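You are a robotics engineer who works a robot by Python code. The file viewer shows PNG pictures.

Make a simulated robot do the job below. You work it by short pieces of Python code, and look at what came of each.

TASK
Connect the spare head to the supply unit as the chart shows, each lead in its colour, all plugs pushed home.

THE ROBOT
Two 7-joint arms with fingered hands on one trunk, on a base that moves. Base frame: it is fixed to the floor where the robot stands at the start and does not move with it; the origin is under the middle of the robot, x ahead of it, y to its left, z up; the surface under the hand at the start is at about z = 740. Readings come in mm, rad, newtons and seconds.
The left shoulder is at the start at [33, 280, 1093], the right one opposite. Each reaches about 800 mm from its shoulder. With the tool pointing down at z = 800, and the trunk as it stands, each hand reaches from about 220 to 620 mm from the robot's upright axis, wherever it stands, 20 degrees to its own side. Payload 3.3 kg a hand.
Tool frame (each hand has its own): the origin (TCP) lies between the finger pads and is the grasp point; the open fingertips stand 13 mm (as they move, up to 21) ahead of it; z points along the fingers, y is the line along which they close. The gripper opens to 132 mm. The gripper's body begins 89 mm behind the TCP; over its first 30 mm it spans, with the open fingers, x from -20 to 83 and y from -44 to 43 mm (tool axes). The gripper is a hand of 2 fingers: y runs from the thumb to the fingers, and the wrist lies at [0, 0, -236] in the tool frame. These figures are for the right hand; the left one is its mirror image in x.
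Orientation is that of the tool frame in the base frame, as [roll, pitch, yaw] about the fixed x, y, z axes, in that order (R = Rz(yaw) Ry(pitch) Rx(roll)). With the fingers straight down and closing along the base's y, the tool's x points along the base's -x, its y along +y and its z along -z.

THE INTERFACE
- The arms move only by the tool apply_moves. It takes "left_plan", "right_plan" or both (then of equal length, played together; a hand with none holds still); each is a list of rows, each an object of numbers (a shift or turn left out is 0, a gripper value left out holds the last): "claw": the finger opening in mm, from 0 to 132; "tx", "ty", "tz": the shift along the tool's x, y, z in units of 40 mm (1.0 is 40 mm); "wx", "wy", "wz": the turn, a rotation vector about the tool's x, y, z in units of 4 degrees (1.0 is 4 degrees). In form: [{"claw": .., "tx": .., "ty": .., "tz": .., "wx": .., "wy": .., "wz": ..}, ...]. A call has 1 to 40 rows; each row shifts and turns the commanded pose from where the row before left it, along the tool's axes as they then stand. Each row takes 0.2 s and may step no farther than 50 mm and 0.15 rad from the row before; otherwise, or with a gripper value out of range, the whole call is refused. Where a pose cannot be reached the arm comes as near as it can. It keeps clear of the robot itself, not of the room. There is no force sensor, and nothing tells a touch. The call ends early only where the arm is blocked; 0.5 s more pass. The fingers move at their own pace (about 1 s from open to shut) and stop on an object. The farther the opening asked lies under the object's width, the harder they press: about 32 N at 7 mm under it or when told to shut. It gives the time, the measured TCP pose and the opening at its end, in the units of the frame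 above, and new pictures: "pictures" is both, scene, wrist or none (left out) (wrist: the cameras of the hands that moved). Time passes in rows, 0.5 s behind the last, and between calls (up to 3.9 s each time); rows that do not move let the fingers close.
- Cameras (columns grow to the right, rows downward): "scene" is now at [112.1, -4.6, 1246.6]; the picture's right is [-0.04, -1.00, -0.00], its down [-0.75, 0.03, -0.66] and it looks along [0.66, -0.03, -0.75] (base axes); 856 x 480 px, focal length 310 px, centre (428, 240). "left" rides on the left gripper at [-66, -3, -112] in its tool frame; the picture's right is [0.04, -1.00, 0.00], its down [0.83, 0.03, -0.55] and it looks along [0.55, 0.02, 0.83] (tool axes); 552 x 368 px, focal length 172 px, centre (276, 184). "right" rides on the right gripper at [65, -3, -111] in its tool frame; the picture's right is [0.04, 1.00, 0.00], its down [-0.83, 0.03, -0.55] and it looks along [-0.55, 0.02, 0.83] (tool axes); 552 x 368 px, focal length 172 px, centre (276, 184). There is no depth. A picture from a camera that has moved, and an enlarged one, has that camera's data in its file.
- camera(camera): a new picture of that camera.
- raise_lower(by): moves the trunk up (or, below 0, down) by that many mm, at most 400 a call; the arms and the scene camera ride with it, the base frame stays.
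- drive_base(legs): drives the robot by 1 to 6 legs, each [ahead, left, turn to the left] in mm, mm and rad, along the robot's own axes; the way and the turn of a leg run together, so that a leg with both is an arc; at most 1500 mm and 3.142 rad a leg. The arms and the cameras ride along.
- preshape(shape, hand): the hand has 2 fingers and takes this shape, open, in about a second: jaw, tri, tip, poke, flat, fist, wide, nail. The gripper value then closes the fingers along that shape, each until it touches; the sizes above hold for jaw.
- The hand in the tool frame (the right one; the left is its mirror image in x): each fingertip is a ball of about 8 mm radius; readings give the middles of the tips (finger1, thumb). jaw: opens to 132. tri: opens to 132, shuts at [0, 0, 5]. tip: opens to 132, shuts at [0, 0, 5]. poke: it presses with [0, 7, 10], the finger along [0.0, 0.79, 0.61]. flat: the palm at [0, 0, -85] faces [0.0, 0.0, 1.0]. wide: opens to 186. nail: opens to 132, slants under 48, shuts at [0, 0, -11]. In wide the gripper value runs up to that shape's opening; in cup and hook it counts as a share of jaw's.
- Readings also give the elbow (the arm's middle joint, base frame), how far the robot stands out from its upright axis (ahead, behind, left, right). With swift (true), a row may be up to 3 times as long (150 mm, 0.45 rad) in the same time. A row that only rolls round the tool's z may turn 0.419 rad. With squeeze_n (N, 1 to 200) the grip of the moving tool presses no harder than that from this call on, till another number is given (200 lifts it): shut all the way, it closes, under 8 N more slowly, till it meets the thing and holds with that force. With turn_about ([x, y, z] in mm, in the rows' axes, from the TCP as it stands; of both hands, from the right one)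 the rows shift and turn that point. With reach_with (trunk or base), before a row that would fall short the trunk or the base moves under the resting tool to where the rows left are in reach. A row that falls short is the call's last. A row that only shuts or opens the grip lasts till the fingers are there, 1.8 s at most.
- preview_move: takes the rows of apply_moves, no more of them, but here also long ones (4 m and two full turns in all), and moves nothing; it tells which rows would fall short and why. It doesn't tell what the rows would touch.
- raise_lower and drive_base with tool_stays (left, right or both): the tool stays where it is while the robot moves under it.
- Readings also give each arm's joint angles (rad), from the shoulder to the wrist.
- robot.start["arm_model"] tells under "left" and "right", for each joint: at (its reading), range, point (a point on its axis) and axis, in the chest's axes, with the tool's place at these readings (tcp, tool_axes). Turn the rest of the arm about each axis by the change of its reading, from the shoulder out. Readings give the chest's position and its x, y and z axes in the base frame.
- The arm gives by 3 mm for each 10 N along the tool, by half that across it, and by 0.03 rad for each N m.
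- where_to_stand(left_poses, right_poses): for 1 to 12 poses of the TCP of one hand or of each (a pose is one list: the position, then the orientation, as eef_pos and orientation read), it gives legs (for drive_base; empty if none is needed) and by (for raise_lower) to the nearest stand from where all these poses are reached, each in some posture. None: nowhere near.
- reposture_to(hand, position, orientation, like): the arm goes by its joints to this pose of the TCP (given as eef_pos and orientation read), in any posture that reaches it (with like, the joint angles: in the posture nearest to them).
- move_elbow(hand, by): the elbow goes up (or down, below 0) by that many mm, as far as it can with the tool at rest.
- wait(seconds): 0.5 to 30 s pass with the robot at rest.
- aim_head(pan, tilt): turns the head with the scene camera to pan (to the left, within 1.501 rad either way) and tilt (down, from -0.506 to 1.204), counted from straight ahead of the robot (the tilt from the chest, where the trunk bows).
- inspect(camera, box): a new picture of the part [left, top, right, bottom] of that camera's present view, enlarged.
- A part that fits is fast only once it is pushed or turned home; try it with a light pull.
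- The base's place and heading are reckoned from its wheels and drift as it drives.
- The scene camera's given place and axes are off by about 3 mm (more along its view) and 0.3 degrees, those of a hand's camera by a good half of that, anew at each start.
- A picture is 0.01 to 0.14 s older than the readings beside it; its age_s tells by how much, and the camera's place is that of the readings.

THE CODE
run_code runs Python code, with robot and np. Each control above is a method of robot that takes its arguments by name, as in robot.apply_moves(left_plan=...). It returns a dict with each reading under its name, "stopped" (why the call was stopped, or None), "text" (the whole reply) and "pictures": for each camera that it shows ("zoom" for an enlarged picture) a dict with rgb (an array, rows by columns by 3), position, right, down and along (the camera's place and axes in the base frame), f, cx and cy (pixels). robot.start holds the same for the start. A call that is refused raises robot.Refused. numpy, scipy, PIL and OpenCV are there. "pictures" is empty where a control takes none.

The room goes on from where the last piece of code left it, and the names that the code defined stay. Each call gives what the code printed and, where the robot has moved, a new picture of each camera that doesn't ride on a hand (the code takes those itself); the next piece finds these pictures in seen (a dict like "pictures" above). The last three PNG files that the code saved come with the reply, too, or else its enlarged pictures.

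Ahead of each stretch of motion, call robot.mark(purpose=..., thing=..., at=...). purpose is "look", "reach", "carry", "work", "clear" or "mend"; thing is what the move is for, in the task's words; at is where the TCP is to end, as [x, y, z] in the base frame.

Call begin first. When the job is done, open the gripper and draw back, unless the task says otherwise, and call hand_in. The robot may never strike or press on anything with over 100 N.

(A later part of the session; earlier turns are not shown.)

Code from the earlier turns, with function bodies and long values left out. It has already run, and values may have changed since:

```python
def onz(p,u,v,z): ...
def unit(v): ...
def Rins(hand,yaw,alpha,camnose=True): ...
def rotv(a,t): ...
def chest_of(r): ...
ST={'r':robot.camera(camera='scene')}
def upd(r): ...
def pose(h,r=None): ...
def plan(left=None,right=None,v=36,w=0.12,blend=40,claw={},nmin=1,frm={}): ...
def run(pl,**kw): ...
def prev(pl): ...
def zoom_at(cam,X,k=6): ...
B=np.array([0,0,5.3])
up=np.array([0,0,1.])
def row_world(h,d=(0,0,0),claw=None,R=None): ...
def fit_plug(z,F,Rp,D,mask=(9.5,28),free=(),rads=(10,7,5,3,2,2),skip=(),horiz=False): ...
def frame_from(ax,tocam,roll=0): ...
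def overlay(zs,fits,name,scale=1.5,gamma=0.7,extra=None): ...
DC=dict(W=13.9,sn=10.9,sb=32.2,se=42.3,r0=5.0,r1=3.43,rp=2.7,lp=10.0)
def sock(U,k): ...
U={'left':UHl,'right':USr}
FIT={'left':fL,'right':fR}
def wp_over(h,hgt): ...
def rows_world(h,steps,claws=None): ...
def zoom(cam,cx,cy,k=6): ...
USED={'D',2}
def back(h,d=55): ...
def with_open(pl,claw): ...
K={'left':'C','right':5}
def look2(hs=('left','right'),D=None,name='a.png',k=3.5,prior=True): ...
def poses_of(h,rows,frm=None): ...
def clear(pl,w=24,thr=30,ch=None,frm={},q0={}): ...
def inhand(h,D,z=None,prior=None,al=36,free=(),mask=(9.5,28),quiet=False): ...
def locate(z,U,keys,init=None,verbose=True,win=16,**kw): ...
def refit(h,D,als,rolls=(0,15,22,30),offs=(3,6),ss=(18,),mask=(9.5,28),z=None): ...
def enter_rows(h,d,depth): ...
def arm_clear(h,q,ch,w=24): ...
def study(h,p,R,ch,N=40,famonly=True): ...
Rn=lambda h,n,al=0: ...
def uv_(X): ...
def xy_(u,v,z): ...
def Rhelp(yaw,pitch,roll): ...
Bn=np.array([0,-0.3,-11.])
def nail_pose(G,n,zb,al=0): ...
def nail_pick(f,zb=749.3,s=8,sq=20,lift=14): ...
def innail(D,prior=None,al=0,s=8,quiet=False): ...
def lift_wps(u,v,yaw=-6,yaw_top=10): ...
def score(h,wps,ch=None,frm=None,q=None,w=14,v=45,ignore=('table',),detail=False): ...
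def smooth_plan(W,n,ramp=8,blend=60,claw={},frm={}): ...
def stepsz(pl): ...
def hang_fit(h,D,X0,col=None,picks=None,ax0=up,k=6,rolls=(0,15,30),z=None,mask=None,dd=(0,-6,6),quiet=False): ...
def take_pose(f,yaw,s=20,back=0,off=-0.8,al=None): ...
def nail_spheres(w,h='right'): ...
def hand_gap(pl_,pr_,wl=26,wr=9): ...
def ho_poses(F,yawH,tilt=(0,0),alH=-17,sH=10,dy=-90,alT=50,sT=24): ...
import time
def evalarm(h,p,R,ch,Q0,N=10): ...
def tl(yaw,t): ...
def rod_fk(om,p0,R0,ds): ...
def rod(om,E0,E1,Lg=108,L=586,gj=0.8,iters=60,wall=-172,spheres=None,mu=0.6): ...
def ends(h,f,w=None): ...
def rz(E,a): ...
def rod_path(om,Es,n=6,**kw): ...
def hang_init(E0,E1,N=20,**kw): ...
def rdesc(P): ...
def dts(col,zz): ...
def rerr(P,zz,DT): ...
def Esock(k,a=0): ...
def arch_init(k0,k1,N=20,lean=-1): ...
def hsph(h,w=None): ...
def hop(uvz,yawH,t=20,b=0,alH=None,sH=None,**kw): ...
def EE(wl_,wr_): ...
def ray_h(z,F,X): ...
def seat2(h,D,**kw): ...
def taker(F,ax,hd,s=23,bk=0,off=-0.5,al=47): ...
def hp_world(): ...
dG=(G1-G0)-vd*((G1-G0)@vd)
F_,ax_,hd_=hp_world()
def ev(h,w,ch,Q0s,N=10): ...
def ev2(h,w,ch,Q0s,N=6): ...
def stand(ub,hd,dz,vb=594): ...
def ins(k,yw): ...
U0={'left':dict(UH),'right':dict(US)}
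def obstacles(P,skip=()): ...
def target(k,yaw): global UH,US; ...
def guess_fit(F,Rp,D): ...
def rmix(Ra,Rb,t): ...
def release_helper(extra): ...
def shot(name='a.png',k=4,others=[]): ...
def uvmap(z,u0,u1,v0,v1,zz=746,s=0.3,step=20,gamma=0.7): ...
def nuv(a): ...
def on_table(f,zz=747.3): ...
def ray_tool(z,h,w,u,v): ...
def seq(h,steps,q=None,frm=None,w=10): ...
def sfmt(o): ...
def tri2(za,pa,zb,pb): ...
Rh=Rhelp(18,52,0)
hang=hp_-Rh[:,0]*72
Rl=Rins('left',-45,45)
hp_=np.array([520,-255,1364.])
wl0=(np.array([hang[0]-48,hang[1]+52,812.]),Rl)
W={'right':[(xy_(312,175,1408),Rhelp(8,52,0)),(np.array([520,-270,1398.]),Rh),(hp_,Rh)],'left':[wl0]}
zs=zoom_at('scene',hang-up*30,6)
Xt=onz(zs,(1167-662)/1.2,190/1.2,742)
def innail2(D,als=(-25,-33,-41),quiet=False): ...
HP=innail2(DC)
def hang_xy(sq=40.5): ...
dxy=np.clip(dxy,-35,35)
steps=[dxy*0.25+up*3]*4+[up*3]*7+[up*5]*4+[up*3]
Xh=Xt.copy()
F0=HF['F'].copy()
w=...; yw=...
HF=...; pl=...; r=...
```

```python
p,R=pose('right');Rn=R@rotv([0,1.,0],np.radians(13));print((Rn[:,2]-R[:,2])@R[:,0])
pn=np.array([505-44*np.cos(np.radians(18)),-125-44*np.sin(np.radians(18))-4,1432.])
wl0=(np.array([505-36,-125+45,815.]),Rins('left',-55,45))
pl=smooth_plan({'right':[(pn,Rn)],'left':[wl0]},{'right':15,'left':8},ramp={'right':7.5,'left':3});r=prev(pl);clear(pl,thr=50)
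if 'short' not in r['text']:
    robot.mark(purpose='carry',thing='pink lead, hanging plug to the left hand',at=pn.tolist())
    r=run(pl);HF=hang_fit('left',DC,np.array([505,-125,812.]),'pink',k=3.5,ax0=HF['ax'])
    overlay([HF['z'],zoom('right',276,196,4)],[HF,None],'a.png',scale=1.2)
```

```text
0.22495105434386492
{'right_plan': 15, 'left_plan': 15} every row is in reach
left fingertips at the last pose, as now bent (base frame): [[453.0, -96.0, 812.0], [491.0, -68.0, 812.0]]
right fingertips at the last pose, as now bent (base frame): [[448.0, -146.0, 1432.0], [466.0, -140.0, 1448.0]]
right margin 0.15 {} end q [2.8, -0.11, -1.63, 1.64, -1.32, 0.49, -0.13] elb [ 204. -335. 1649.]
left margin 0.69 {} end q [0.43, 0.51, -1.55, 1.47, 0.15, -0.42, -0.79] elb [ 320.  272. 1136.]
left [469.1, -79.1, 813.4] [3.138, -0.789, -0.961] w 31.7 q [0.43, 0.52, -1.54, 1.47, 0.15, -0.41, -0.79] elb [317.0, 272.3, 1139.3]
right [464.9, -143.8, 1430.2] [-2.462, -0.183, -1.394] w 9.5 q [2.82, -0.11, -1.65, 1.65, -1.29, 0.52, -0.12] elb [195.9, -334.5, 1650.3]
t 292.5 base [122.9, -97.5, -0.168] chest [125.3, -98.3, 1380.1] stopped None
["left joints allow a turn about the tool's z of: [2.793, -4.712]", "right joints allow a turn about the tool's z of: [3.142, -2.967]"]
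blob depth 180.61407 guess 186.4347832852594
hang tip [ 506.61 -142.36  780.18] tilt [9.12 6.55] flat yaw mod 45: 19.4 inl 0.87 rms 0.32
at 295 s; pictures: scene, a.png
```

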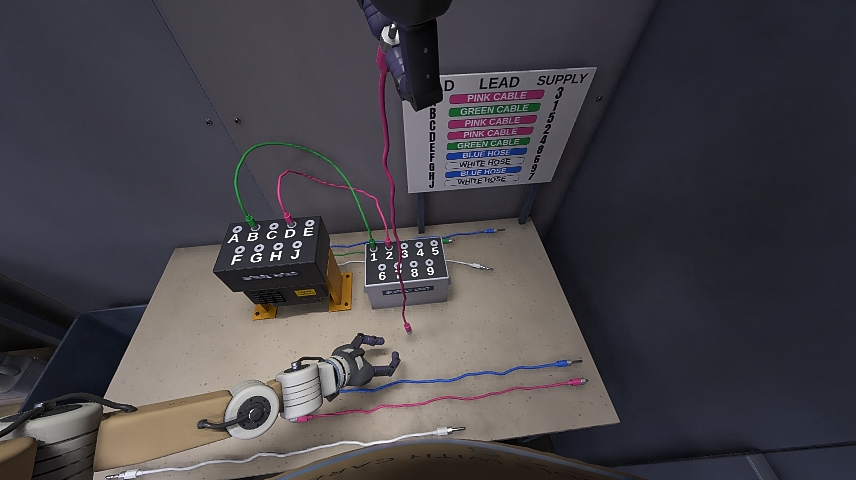

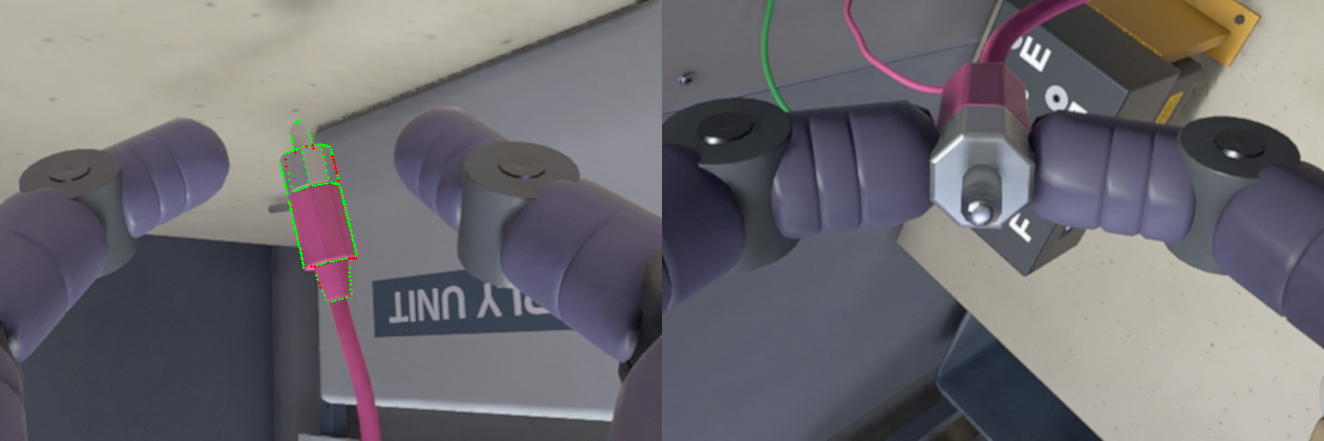

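```python
F0=HF['F'].copy();HF=hang_fit('left',DC,HF['F']+HF['ax']*22,'pink',k=4.5,ax0=HF['ax']);print('moved',HF['F']-F0)
def flat_yaw(f,near):
    w=np.cross(f['ax'],up);T=rotv(unit(w),np.arcsin(np.linalg.norm(w)));x=T@f['R'][:,0];a=np.degrees(np.arctan2(x[1],x[0]));return (a-near+22.5)%45-22.5+near
YT=flat_yaw(HF,-35);print(YT)
Hm=dict(HF,F=(HF['F']+F0)/2)
w=take_pose(Hm,YT,back=0,off=0);pl=plan(left=[take_pose(Hm,YT,back=22,s=21),w],v=16,w=0.09,blend=16);r=prev(pl)
if 'short' not in r['text']:
    robot.mark(purpose='reach',thing='hanging plug of the pink lead',at=w[0].tolist());r=run(pl)
    for i in range(3):
        HF=hang_fit('left',DC,HF['F']+HF['ax']*22,'pink',k=5,ax0=HF['ax'],quiet=True);p,R=pose('left');e=take_pose(HF,YT,off=0)[0]-p
        print(ST['r']['time_s'],HF['F'],'inl %.2f'%HF['inl'],'flat',flat_yaw(HF,YT),'to go: ahead %.1f side %.1f up %.1f'%(e@unit(R[:,2]*[1,1,0]),e@R[:,1],e[2]))
        if i<2: upd(robot.wait(seconds=0.5))
    overlay([HF['z']],[HF],'a.png')
```

```text
blob depth 179.42072 guess 201.41496265618815
hang tip [ 503.21 -137.4   779.43] tilt [10.2   5.58] flat yaw mod 45: 19.3 inl 0.85 rms 0.34
moved [-3.21  4.8  -0.77]
-25.087382751841915
{'left_plan': 10} every row is in reach
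left fingertips at the last pose, as now bent (base frame): [[501.0, -158.0, 814.0], [520.0, -115.0, 807.0]]
left [508.1, -134.6, 813.7] [2.936, -0.65, -0.301] w 31.7 q [0.37, 0.19, -1.32, 1.28, 0.18, -0.75, -0.53] elb [300.8, 182.6, 1111.9]
right [463.6, -143.9, 1431.6] [-2.464, -0.183, -1.394] w 9.6 q [2.82, -0.11, -1.65, 1.65, -1.29, 0.52, -0.12] elb [195.9, -334.5, 1650.3]
t 303.6 base [122.9, -97.5, -0.168] chest [125.7, -98.5, 1380.0] stopped None
["left joints allow a turn about the tool's z of: [4.014, -1.92]"]
303.6 [ 504.9  -133.4   789.56] inl 0.78 flat -24.70231245244176 to go: ahead -6.0 side -4.4 up -0.6
306.8 [ 504.81 -132.58  789.46] inl 0.77 flat -24.57243822351799 to go: ahead -6.5 side -5.0 up -0.8
310.1 [ 504.51 -132.1   789.38] inl 0.78 flat -24.529762458913467 to go: ahead -7.0 side -5.4 up -0.9
at 311 s; pictures: scene, a.png
```

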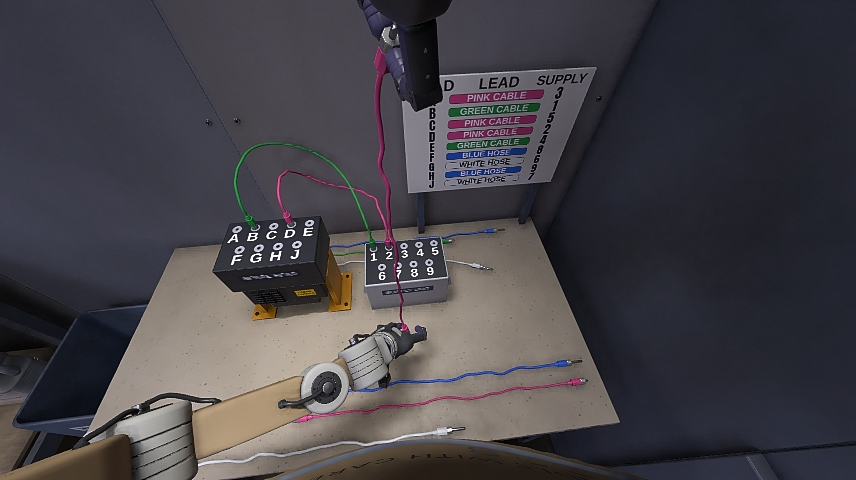

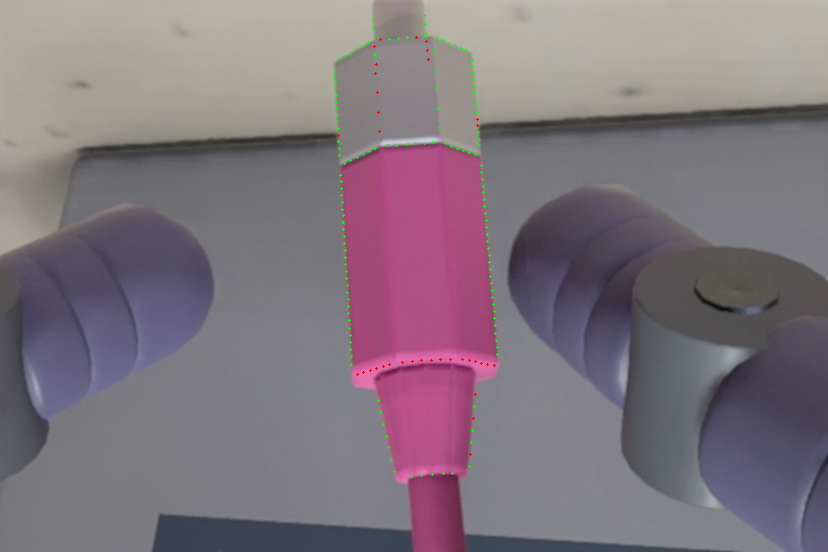

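```python
def togo(f,yaw,off=0,s=20):
    p,R=pose('left');w=take_pose(f,yaw,off=off,s=s);e=w[0]-p;print('  inl %.2f to go: ahead %.1f side %.1f up %.1f'%(f['inl'],e@unit(R[:,2]*[1,1,0]),e@R[:,1],e[2]));return w,np.array([e@unit(R[:,2]*[1,1,0]),e@R[:,1],e[2]])
def refit_hang(f,D,k=5):
    z=zoom_at('left',f['F']+f['ax']*(22 if D['lp']<15 else 12),k if D['lp']<15 else 3.8);g=fit_plug(z,f['F'],f['R'],D,mask=None);g['z']=z;return g
def adopt(f,D,al=45):
    p,R=pose('left');FIT['left']=inhand('left',D,prior=dict(Ft=R.T@(f['F']-p),Rt=R.T@f['R'],al=al),al=al);print(ST['r']['left_fingertips'])
Hm=dict(HF,F=HF['F']+[-0.3,0.9,0]);w,e=togo(Hm,YT)
r=run(plan(left=[w],v=6));HF=refit_hang(HF,DC);w,e=togo(HF,YT)
if abs(e[0])<1.6 and abs(e[1])<3:
    r=run({'left_plan':[{'claw':0},{},{}]});adopt(HF,DC)
    HP=innail2(DC,als=(-70,-78));overlay([FIT['left']['z'],HP['z']],[FIT['left'],HP],'a.png',scale=1.2)
```

```text
inl 0.78 to go: ahead -7.7 side -6.1 up -0.9
left [504.3, -126.2, 814.4] [2.892, -0.688, -0.276] w 31.7 q [0.34, 0.23, -1.35, 1.3, 0.24, -0.68, -0.53] elb [299.0, 194.5, 1111.5]
right [463.6, -143.6, 1431.7] [-2.464, -0.183, -1.394] w 9.6 q [2.82, -0.11, -1.65, 1.65, -1.29, 0.52, -0.12] elb [195.9, -334.5, 1650.3]
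t 316.6 base [122.9, -97.5, -0.168] chest [125.6, -98.2, 1380.0] stopped None
["left joints allow a turn about the tool's z of: [3.84, -2.094]"]
  inl 0.83 to go: ahead 0.1 side -0.0 up -0.4
left [504.3, -126.4, 814.1] [2.892, -0.688, -0.276] w 12.4 q [0.34, 0.23, -1.35, 1.3, 0.24, -0.68, -0.53] elb [299.0, 194.5, 1111.5]
right [463.7, -143.8, 1431.7] [-2.462, -0.183, -1.394] w 9.6 q [2.82, -0.11, -1.65, 1.65, -1.29, 0.52, -0.12] elb [195.9, -334.5, 1650.3]
t 320.0 base [122.9, -97.5, -0.168] chest [125.6, -98.4, 1380.0] stopped None
["left joints allow a turn about the tool's z of: [3.84, -2.094]"]
left tip_t [-21.93   1.03  25.17] alpha 43.5 side -0.9 s 19.9 off -0.7 roll -2 inl 0.78 rms 0.37 
[[0.9, 11.4, 4.4], [0.1, -11.3, 2.5]]
helper F_t [  3.09  -0.04 -18.85] alpha -76.1 side -0.7 s 8.4 off 1.1 roll 0 inl 0.61 [[0.2, 11.1, -11.6], [-0.2, -13.0, -12.2]]
at 320 s; pictures: scene, a.png
```

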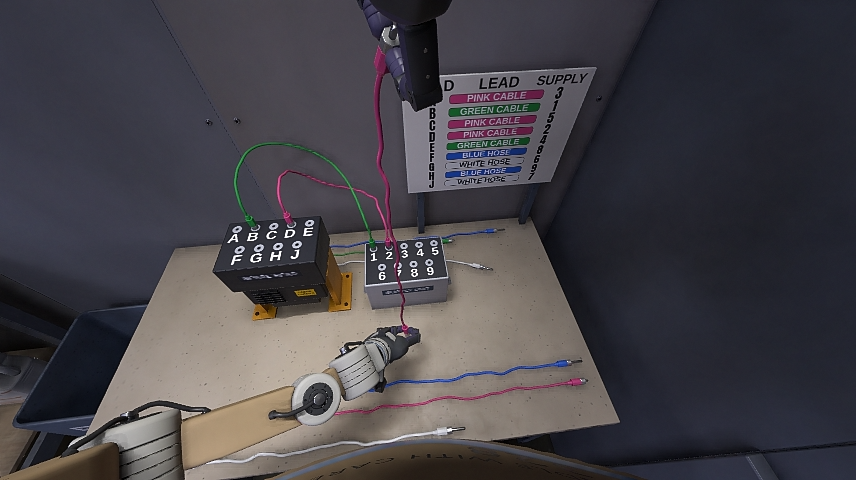

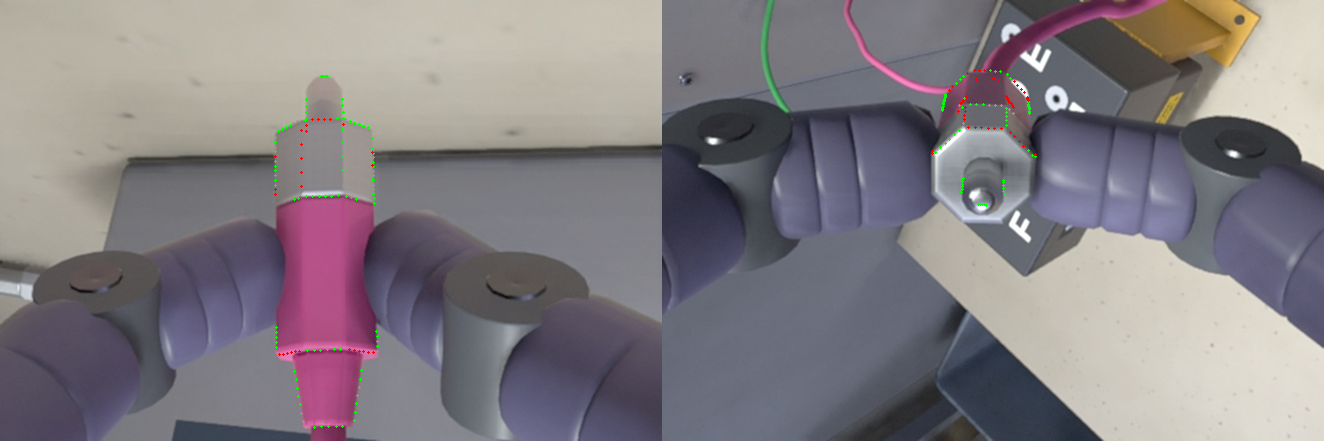

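```python
target('A',-14);HP=dict(HP);ch=chest_of(ST['r']);qr=np.array(ST['r']['right_joint angles'])
def design(cands,Lg=115,L=586,top=12,alT=44,lefts=None):
    wl=wp_over('left',12);E0,E1=ends('left',FIT['left']),ends('right',HP);om_h,a0=hang_init(E0,E1,Lg=Lg,L=L);out=[]
    for uvz,yawH,t,b in cands:
        ha_,hb_=hop(uvz,yawH,t,b,alT=alT)
        r_=max([evalarm('right',*ha_,ch,np.array(q),N=6) for q in ([1.5,0.5,-1.4,1.5,-0.4,0.1,0.2],[1.0,0.4,-1.5,1.6,0.5,0,-0.5])],key=lambda t:t[0]);l_=evalarm('left',*hb_,ch,np.array([2.0,0.1,-2,1.0,-0.9,0.7,0.8]),N=8)
        if min(r_[0],l_[0])<0.2:continue
        out.append([min(r_[0],l_[0]),(uvz,yawH,t,b),r_,l_,ha_,hb_])
    out.sort(key=lambda o:-o[0]);print(len(out),'reachable')
    for o in out[:top]:
        pl=plan(left=lefts(wl),right=[o[4]],v=32,w=0.10,blend=70);PL=poses_of('left',pl['left_plan']);PR=poses_of('right',pl['right_plan'])
        Es=[(E0,rz(E1,a0))]+[(ends('left',FIT['left'],a),rz(ends('right',HP,b),a0)) for a,b in zip(PL,PR)]
        om,P,lam=rod_path(om_h,Es[::2]+Es[-1:],n=1,Lg=Lg,L=L,mu=0.3);Q=np.array([uv_(x) for x in P]);o+=[om,P,a0]
        print(o[1],'R %.2f/%d L %.2f/%d'%(o[2][1],o[2][2],o[3][1],o[3][2]),'mid',Q[7].round(),Q[13].round(),'tq %.0f tw %.0f'%(1000*lam[3:]@o[4][1][:,1],np.degrees(om[:,2].sum())),'maxd %.0f'%max(np.linalg.norm(a[0]-b[0]) for a,b in Es[2:]),'n',len(PL))
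    return out[:top]
lefts=lambda wl:[(np.array([550,50,1020.]),Rins('left',-22,45)),(wl[0]+[-55,5,38],wl[1]),wl]
t0=time.time()
DS=design([((u,v,z),yw,t,b) for u,v,z in ((50,50,1280),(50,50,1220),(100,70,1240)) for yw in (45,60,75) for t in (35,50) for b in (15,25)],lefts=lefts,top=22);print(time.time()-t0)
```

```text
31 reachable
((100, 70, 1240), 60, 50, 25) R 0.72/111 L 0.81/205 mid [-167. -110. 1111.] [ -22.  -88. 1179.] tq 17 tw -38 maxd 553 n 25
((100, 70, 1240), 60, 50, 15) R 0.72/113 L 0.85/211 mid [-169. -111. 1111.] [ -27.  -81. 1182.] tq 18 tw -27 maxd 552 n 24
((100, 70, 1240), 75, 50, 25) R 0.70/117 L 0.78/220 mid [-172. -112. 1109.] [ -32.  -74. 1178.] tq 16 tw -27 maxd 553 n 25
((100, 70, 1240), 45, 50, 15) R 0.68/125 L 0.80/189 mid [-163. -106. 1113.] [ -16.  -92. 1182.] tq 19 tw -37 maxd 552 n 24
((100, 70, 1240), 75, 50, 15) R 0.65/132 L 0.76/230 mid [-172. -111. 1109.] [ -36.  -65. 1180.] tq 17 tw -16 maxd 552 n 24
((100, 70, 1240), 45, 50, 25) R 0.66/131 L 0.63/174 mid [-160. -104. 1113.] [ -10.  -96. 1179.] tq 19 tw -48 maxd 553 n 25
((50, 50, 1280), 60, 50, 25) R 0.58/145 L 0.77/197 mid [-193. -128. 1129.] [ -60. -115. 1220.] tq 16 tw -47 maxd 555 n 25
((50, 50, 1280), 60, 50, 15) R 0.58/145 L 0.83/203 mid [-196. -129. 1131.] [ -67. -109. 1225.] tq 17 tw -37 maxd 554 n 24
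((50, 50, 1280), 75, 50, 25) R 0.56/145 L 0.75/217 mid [-200. -131. 1130.] [ -73. -103. 1223.] tq 14 tw -38 maxd 555 n 25
((50, 50, 1280), 45, 50, 15) R 0.54/145 L 0.76/179 mid [-187. -125. 1130.] [ -54. -119. 1221.] tq 18 tw -45 maxd 554 n 24
((50, 50, 1280), 75, 50, 15) R 0.51/144 L 0.79/227 mid [-202. -131. 1133.] [ -79.  -95. 1229.] tq 15 tw -29 maxd 554 n 24
((100, 70, 1240), 75, 35, 25) R 0.50/145 L 0.64/219 mid [-168. -106. 1127.] [ -25.  -81. 1205.] tq 15 tw -57 maxd 557 n 28
((50, 50, 1220), 60, 50, 25) R 0.50/145 L 0.81/197 mid [-201. -137. 1100.] [ -58. -119. 1163.] tq 16 tw -23 maxd 552 n 25
((100, 70, 1240), 60, 35, 25) R 0.49/145 L 0.61/200 mid [-162. -101. 1128.] [ -15.  -89. 1204.] tq 17 tw -62 maxd 556 n 27
((50, 50, 1220), 60, 50, 15) R 0.48/145 L 0.89/203 mid [-204. -138. 1101.] [ -64. -114. 1167.] tq 17 tw -13 maxd 551 n 24
((50, 50, 1280), 45, 50, 25) R 0.51/145 L 0.47/154 mid [-183. -122. 1128.] [ -46. -122. 1217.] tq 18 tw -55 maxd 555 n 25
((100, 70, 1240), 60, 35, 15) R 0.47/145 L 0.72/209 mid [-165. -103. 1131.] [ -23.  -82. 1211.] tq 18 tw -50 maxd 556 n 27
((50, 50, 1220), 45, 50, 15) R 0.46/145 L 0.78/179 mid [-195. -134. 1101.] [ -50. -124. 1165.] tq 18 tw -23 maxd 551 n 24
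((50, 50, 1220), 75, 50, 25) R 0.45/145 L 0.79/208 mid [-208. -139. 1099.] [ -70. -107. 1164.] tq 14 tw -12 maxd 552 n 25
((50, 50, 1220), 45, 50, 25) R 0.43/145 L 0.51/154 mid [-191. -132. 1100.] [ -43. -127. 1161.] tq 17 tw -34 maxd 552 n 25
((100, 70, 1240), 75, 35, 15) R 0.43/145 L 0.66/229 mid [-170. -106. 1131.] [ -32.  -72. 1213.] tq 16 tw -46 maxd 556 n 27
((100, 70, 1240), 45, 35, 15) R 0.43/145 L 0.70/188 mid [-159.  -97. 1131.] [ -13.  -88. 1210.] tq 20 tw -54 maxd 556 n 27
11.0541410446167
at 320 s; pictures: none, as the robot has not moved
```

```python
ha,hb=hop((100,70,1240),60,48,20,alT=44);wl=wp_over('left',11)
pl=plan(left=lefts(wl),right=[ha],v=36,w=0.125,blend=70);r=prev(pl);clear(pl,w=10,thr=50)
if 'short' not in r['text']:
    robot.mark(purpose='carry',thing='pink lead plug to head socket A',at=wl[0].tolist())
    r=run(pl);d=look2(('left',))['left'];HP=innail(DC,prior=HP);overlay([HP['z']],[HP],'b.png')
```

```text
{'left_plan': 20, 'right_plan': 20} every row is in reach
left fingertips at the last pose, as now bent (base frame): [[743.0, 191.0, 1030.0], [748.0, 214.0, 1031.0]]
right fingertips at the last pose, as now bent (base frame): [[635.0, -169.0, 1248.0], [654.0, -184.0, 1242.0]]
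left margin 0.29 {'head': (30.9, 19, 0), 'plugB': (9.6, 19, 10)} end q [0.65, 0.92, -0.7, 1.52, -0.66, -0.53, -0.2] elb [ 356.  372. 1241.]
right margin 0.19 {'rwall': (13.6, 12, 23)} end q [0.88, 0.3, -1.47, 1.24, 0.7, 0.4, -0.19] elb [ 305. -471. 1200.]
left [743.8, 204.1, 1033.6] [3.113, -0.816, -0.218] w 12.4 q [0.65, 0.96, -0.74, 1.56, -0.62, -0.53, -0.16] elb [352.1, 374.3, 1247.7]
right [651.1, -169.2, 1249.8] [0.48, 1.028, 1.359] w 9.1 q [0.86, 0.3, -1.45, 1.26, 0.68, 0.4, -0.22] elb [300.4, -473.6, 1198.4]
t 325.8 base [122.9, -97.5, -0.168] chest [128.4, -99.0, 1381.0] stopped None
["left joints allow a turn about the tool's z of: [3.142, -5.236]", "right joints allow a turn about the tool's z of: [4.189, -3.316]"]
left tip_t [-22.62   0.88  24.63] alpha 41.4 side -1.4 s 20.0 off -0.4 roll -2 inl 0.87 rms 0.29 
holes ['C', 'F', 'G', 'A'] o [748.12 203.7  990.41] th -5.82 rms 0.019
left tip minus hole [-2.3  -1.67  9.86] tilt deg [ 1.76 -0.71]
helper F_t [  2.37  -0.43 -19.24] alpha -84.0 side -0.5 s 8.4 off 1.5 roll -3 inl 0.69 [[0.2, 11.1, -11.6], [0.5, -14.6, -10.5]]
at 326 s; pictures: scene, a.png, b.png
```

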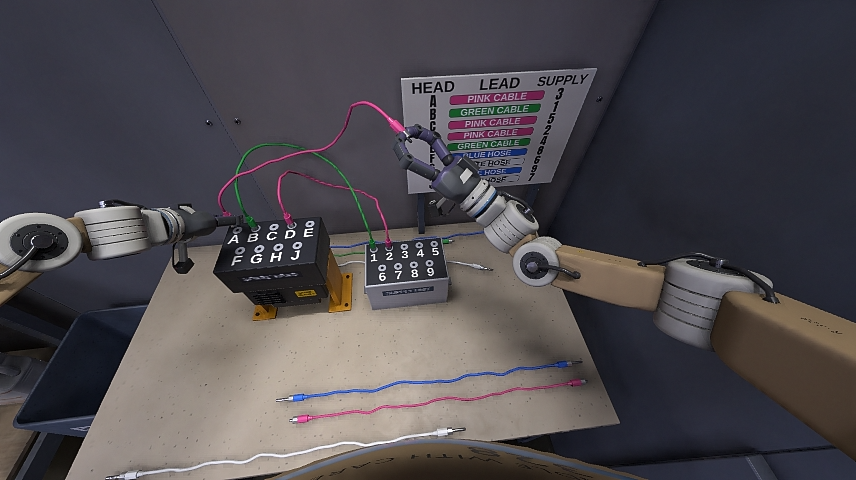

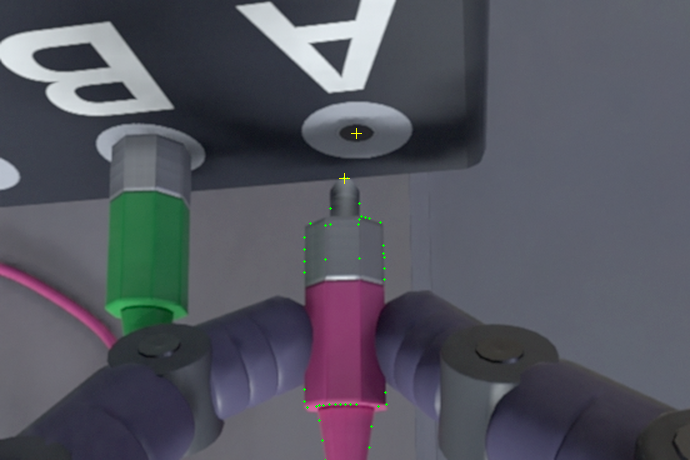

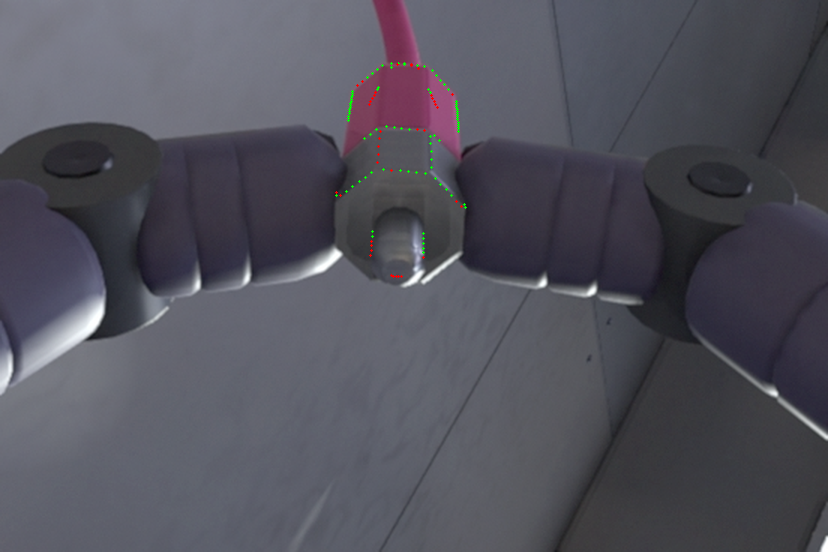

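```python
def enter(D,depth=7):
    h='left';X=sock(U[h],K[h]);w=wp_over(h,2.5);pl=plan(left=[w],v=5,w=0.03,nmin=2);n=int(np.ceil((depth+2.5)/(4 if D['lp']<15 else 6)))
    rows=pl['left_plan']+[row_world(h,(0,0,-(depth+2.5)/n),R=w[1])]*n
    robot.mark(purpose='work',thing='push the plug into socket %s'%K[h],at=wp_over(h,-D['lp'])[0].tolist())
    ST['zc']=w[0][2]-depth-2.5;run({'left_plan':rows});return seat2(h,D)
def push(D,g,extra=3.0,side=(0,0)):
    dz=g+extra;n=max(2,int(np.ceil(dz/3.2)));ST['zc']-=dz
    run({'left_plan':rows_world('left',[(side[0]/2,side[1]/2,-dz/n)]*2+[(0,0,-dz/n)]*(n-2))+[{}]});g,d=seat2('left',D);print('  preload %.1f'%(pose('left')[0][2]-ST['zc']));return g,d
def pull(D,x=2.5):
    dz=pose('left')[0][2]-ST['zc']+x;ST['zc']+=dz;run({'left_plan':rows_world('left',[(0,0,dz/2)]*2)+[{}]});g,d=seat2('left',D);print('  pull %.1f'%(ST['zc']-pose('left')[0][2]));return g,d
def insert(D):
    ims=[];snap=lambda:ims.append(zoom_at('left',FIT['left']['F'],4))
    g,d=enter(D,D['lp']-2.7);snap();ok=False
    if 1<g<7.3 and np.abs(np.degrees(FIT['left']['ax'][:2])).max()<5:
        g,d=push(D,g);snap()
        if g<0.6:
            g,d=pull(D);snap();ok=g<0.6
    overlay(ims,[None]*len(ims),'a.png',scale=1.0);print('HOME' if ok else 'NOT YET');return ok
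ok=insert(DC);HP=innail(DC,prior=HP)
```

```text
left [745.2, 207.4, 1019.6] [3.106, -0.854, -0.212] w 12.5 q [0.59, 0.95, -0.76, 1.53, -0.49, -0.49, -0.23] elb [343.5, 374.4, 1239.7]
right [650.6, -169.4, 1250.0] [0.48, 1.027, 1.358] w 9.1 q [0.86, 0.3, -1.45, 1.26, 0.68, 0.4, -0.22] elb [300.4, -473.6, 1198.4]
t 327.5 base [122.9, -97.5, -0.168] chest [126.8, -99.0, 1381.6] stopped None
["left joints allow a turn about the tool's z of: [3.142, -5.236]"]
left tip_t [-22.95   1.    23.69] alpha 40.0 side -1.3 s 19.7 off -0.7 roll -2 inl 0.90 rms 0.32 
holes ['C', 'F'] o [747.79 204.82 990.41] th -5.40 rms 0.009
left nut face minus hole [-0.11  0.18  6.06]
  gap along the sight line 6.00 tilt [ 1.05 -0.17] tcp [ 745.2  207.4 1019.6]
left [744.4, 205.7, 1012.2] [3.105, -0.858, -0.211] w 12.5 q [0.58, 0.94, -0.76, 1.51, -0.47, -0.48, -0.25] elb [343.4, 373.1, 1237.0]
right [650.8, -169.6, 1249.9] [0.48, 1.027, 1.36] w 9.1 q [0.86, 0.3, -1.45, 1.25, 0.68, 0.4, -0.22] elb [302.8, -472.5, 1198.6]
t 328.6 base [122.9, -97.5, -0.168] chest [126.1, -98.5, 1381.8] stopped None
["left joints allow a turn about the tool's z of: [3.142, -5.236]"]
left tip_t [-22.52   1.1   23.67] alpha 40.1 side -1.2 s 19.3 off -0.4 roll -3 inl 0.79 rms 0.31 
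holes ['C', 'F'] o [745.32 204.27 990.41] th -5.21 rms 0.128
left nut face minus hole [ 1.86 -1.15 -0.99]
  gap along the sight line -0.28 tilt [ 0.76 -0.01] tcp [ 744.4  205.7 1012.2]
  preload 4.6
left [744.5, 205.0, 1012.0] [3.106, -0.849, -0.215] w 12.5 q [0.59, 0.94, -0.76, 1.52, -0.49, -0.49, -0.24] elb [346.4, 375.9, 1239.9]
right [651.4, -168.4, 1250.1] [0.48, 1.028, 1.36] w 9.2 q [0.86, 0.3, -1.45, 1.26, 0.68, 0.4, -0.22] elb [302.9, -472.4, 1198.9]
t 329.5 base [122.9, -97.5, -0.168] chest [128.6, -98.2, 1382.2] stopped None
["left joints allow a turn about the tool's z of: [3.142, -5.236]"]
left tip_t [-22.55   1.03  24.59] alpha 41.3 side -1.3 s 19.9 off -0.4 roll -3 inl 0.76 rms 0.35 
holes ['C', 'F'] o [744.54 204.62 990.41] th -5.36 rms 0.265
left nut face minus hole [ 3.   -2.23 -1.85]
  gap along the sight line -0.61 tilt [0.08 0.03] tcp [ 744.5  205.  1012. ]
  pull 2.7
HOME
helper F_t [  2.27  -0.02 -19.25] alpha -83.8 side 0.7 s 8.5 off 1.4 roll -0 inl 0.69 [[0.2, 11.1, -11.6], [-0.4, -13.5, -12.2]]
at 330 s; pictures: scene, a.png
```

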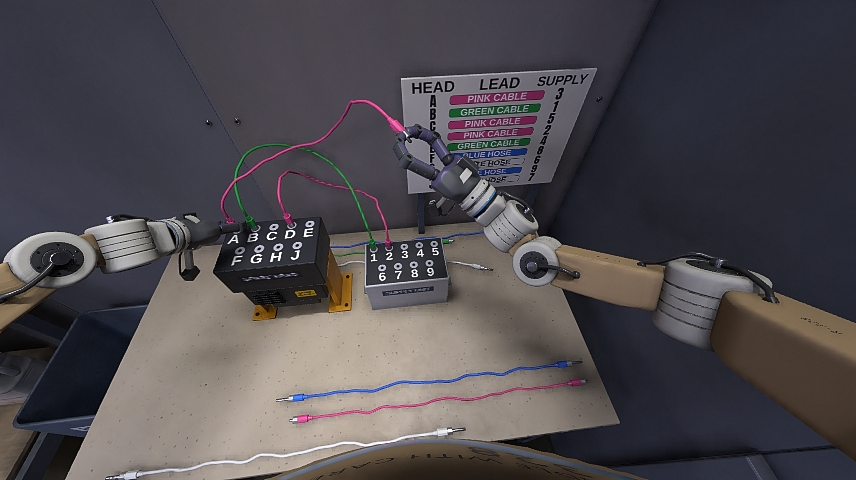

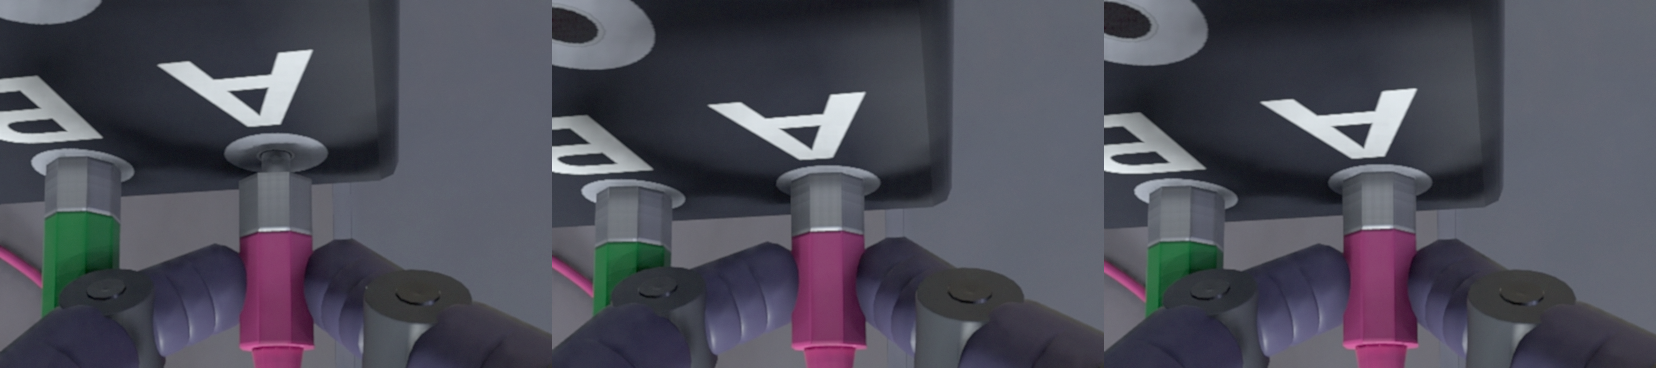

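```python
USED.add('A');U['left']=dict(U0['left'],o=np.array([748.3,203.5,989.8]),th=np.radians(-6.0))
def go_handover(D,al=44,op=19,via=None,go=True):
    global F_,ax_,hd_,HP
    HP=innail(D,prior=HP);F_,ax_,hd_=hp_world();wt=taker(F_,ax_,hd_,al=al);wpre=taker(F_,ax_,hd_,bk=20,s=35,al=al);wpre2=taker(F_,ax_,hd_,bk=85,s=55,al=al)
    pl=plan(left=[back('left',65)]+(via or [])+[wpre2,wpre],v=40,w=0.13,blend=60);pl['left_plan'][3]['claw']=26;pl=with_open(pl,{'left':op});r=prev(pl);clear(pl,w=op,thr=50)
    print([round(hand_gap(w,pose('right'))[0]) for w in poses_of('left',pl['left_plan'])+[wt]]);r2=prev(plan(left=[back('left',65)]+(via or [])+[wpre2,wpre,wt],v=40,w=0.13,blend=60))
    if go and 'short' not in r['text']+r2['text']:
        robot.mark(purpose='reach',thing='other plug of the lead, held by the right hand',at=wt[0].tolist());run(pl);return ho_look(D)
    return pl
def ho_look(D,mask=(2,17)):
    global F_,ax_,hd_,HP,dG
    HP=innail(D,prior=HP);F_,ax_,hd_=hp_world();z=zoom_at('left',F_+ax_*20,4.5);p,R=pose('right')
    fs=[fit_plug(z,F_+dd,R@HP['Rt'],D,mask=mask,skip=('tip',)) for dd in (0,hd_*2,-hd_*2,ax_*2,-ax_*2)];f=max(fs,key=lambda f:f['inl']-0.3*f['rms'])
    G0=F_+ax_*28;G1=f['F']+f['ax']*28;vd=unit(G0-z['position']);dG=(G1-G0)-vd*((G1-G0)@vd);print('dG',dG,'inl %.2f'%f['inl'],'axis diff',np.degrees(f['ax']-ax_))
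    overlay([z,HP['z']],[f,HP],'a.png',scale=1.3);return f
pl=go_handover(DC,go=False)
print([uv_(w[0]).round().tolist() for w in poses_of('left',pl['left_plan'])])
```

```text
helper F_t [  2.19  -0.01 -19.09] alpha -83.8 side 0.7 s 8.3 off 1.3 roll 0 inl 0.68 [[0.2, 11.1, -11.6], [-0.4, -13.5, -12.2]]
{'left_plan': 16} every row is in reach
left fingertips at the last pose, as now bent (base frame): [[643.0, -153.0, 1275.0], [647.0, -139.0, 1257.0]]
left margin 0.09 {'head': (9.3, 0, 0), 'plugA': (-2.6, 0, 8), 'plugB': (5.6, 0, 10)} end q [1.3, 0.38, -0.71, 1.35, -1.33, -0.04, 0.84] elb [ 477.  219. 1329.]
[356, 359, 354, 326, 293, 261, 230, 201, 172, 141, 111, 83, 61, 39, 24, 17, 10]
{'left_plan': 16} every row is in reach
left fingertips at the last pose, as now bent (base frame): [[652.0, -172.0, 1263.0], [655.0, -158.0, 1246.0]]
[[-294.0, 7.0, 1012.0], [-296.0, 20.0, 1021.0], [-296.0, 41.0, 1040.0], [-277.0, 59.0, 1067.0], [-248.0, 68.0, 1092.0], [-218.0, 73.0, 1114.0], [-188.0, 78.0, 1137.0], [-157.0, 83.0, 1160.0], [-127.0, 88.0, 1183.0], [-97.0, 93.0, 1206.0], [-66.0, 98.0, 1229.0], [-36.0, 103.0, 1252.0], [-4.0, 105.0, 1272.0], [32.0, 95.0, 1281.0], [53.0, 78.0, 1272.0], [63.0, 68.0, 1266.0]]
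at 330 s; pictures: scene, 726_zoom.png
```

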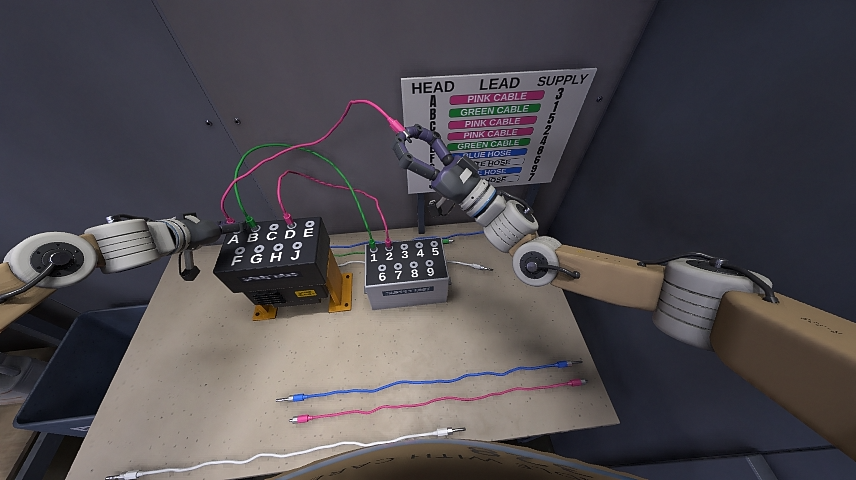

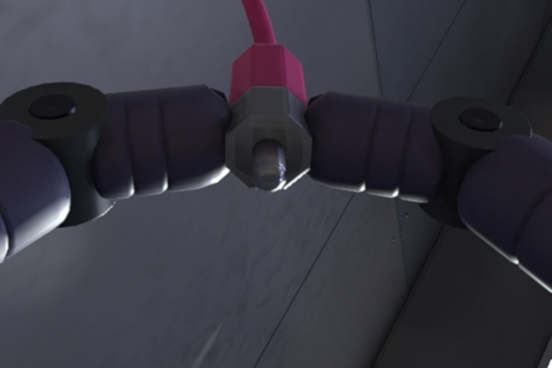

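```python
f=go_handover(DC)
```

```text
helper F_t [  2.21  -0.01 -19.12] alpha -83.8 side 0.7 s 8.3 off 1.3 roll 0 inl 0.69 [[0.2, 11.1, -11.6], [-0.4, -13.5, -12.2]]
{'left_plan': 16} every row is in reach
left fingertips at the last pose, as now bent (base frame): [[643.0, -153.0, 1275.0], [647.0, -139.0, 1257.0]]
left margin 0.09 {'head': (9.3, 0, 0), 'plugA': (-2.6, 0, 8), 'plugB': (5.6, 0, 10)} end q [1.3, 0.38, -0.71, 1.35, -1.33, -0.04, 0.84] elb [ 477.  219. 1329.]
[356, 359, 354, 326, 293, 261, 230, 201, 172, 141, 111, 83, 61, 39, 24, 17, 10]
{'left_plan': 16} every row is in reach
left fingertips at the last pose, as now bent (base frame): [[652.0, -172.0, 1263.0], [655.0, -158.0, 1246.0]]
left [646.1, -142.3, 1267.0] [2.184, -0.22, 0.013] w 26.3 q [1.42, 0.47, -0.95, 1.41, -1.17, 0.1, 0.96] elb [471.8, 237.2, 1355.3]
right [651.4, -169.1, 1250.9] [0.482, 1.03, 1.361] w 9.3 q [0.89, 0.31, -1.5, 1.27, 0.72, 0.37, -0.19] elb [307.3, -476.9, 1200.3]
t 334.4 base [122.9, -97.5, -0.168] chest [129.0, -98.8, 1378.6] stopped None
["left joints allow a turn about the tool's z of: [4.712, -2.094]"]
helper F_t [  2.16   0.23 -19.1 ] alpha -84.2 side 1.4 s 8.3 off 1.3 roll 1 inl 0.66 [[0.2, 11.1, -11.6], [-0.4, -13.5, -12.2]]
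dG [-1.05 -0.1  -1.47] inl 0.61 axis diff [ 13.68 -13.93  -7.99]
at 334 s; pictures: scene, a.png
```

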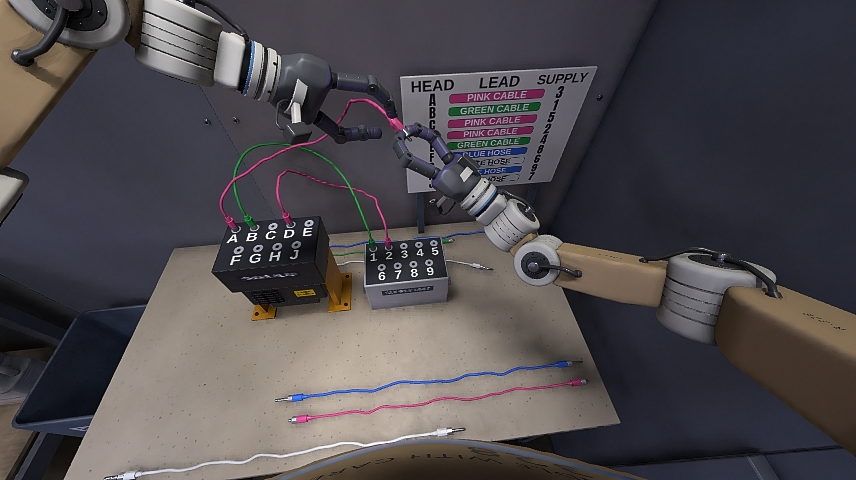

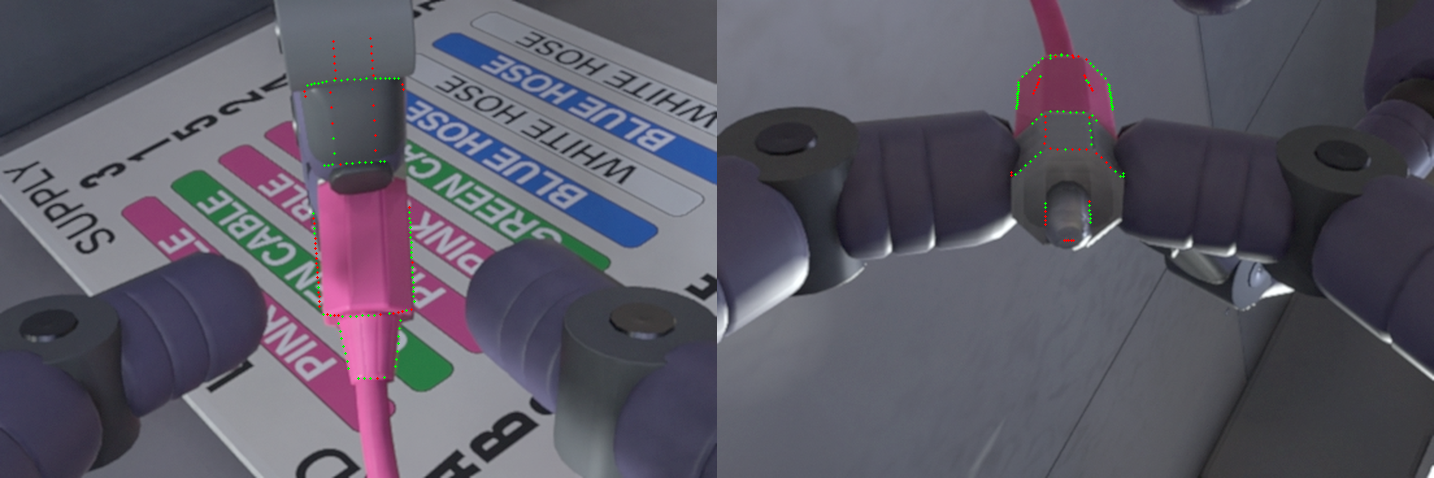

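```python
def ho_take(D,al=44,s=23,dg=None):
    global F_,ax_,hd_,HP
    wt=taker(F_+(dG if dg is None else dg),ax_,hd_,s=s,al=al,off=0.3);r=run(plan(left=[wt],v=9,w=0.05));return ho_show(D)
def ho_show(D):
    global F_,ax_,hd_,HP
    p,R=pose('left');tips=[p+R@np.array(t) for t in ST['r']['left_fingertips']];HP=innail(D,prior=HP);F_,ax_,hd_=hp_world()
    print('ball minus plug: s %.1f ahead %.1f side %.1f'%((p+R@B-F_)@ax_,(p+R@B-F_)@hd_,(p+R@B-F_)@np.cross(ax_,hd_)))
    zr=zoom_at('right',F_+ax_*20,3.5);zl=zoom('left',276,166,4.5);overlay([zl,zr],[None,None],'a.png',scale=1.4,extra=[tips+[F_+ax_*23,F_+ax_*32.6,F_+ax_*42.6]]*2)
ho_take(DC,dg=dG*0.5)
```

```text
left [651.5, -163.1, 1255.7] [2.168, -0.213, 0.006] w 26.3 q [1.4, 0.41, -0.98, 1.33, -1.12, 0.1, 0.91] elb [476.5, 222.3, 1347.0]
right [651.3, -169.2, 1250.9] [0.482, 1.03, 1.361] w 9.3 q [0.89, 0.31, -1.5, 1.27, 0.72, 0.37, -0.19] elb [307.3, -476.9, 1200.3]
t 335.8 base [122.9, -97.5, -0.168] chest [129.0, -98.9, 1378.6] stopped None
["left joints allow a turn about the tool's z of: [4.712, -2.269]"]
helper F_t [  2.13   0.23 -19.07] alpha -84.3 side 1.4 s 8.3 off 1.3 roll 0 inl 0.72 [[0.2, 11.1, -11.6], [-0.4, -13.5, -12.2]]
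ball minus plug: s 21.7 ahead -0.5 side -0.6
at 336 s; pictures: scene, a.png
```

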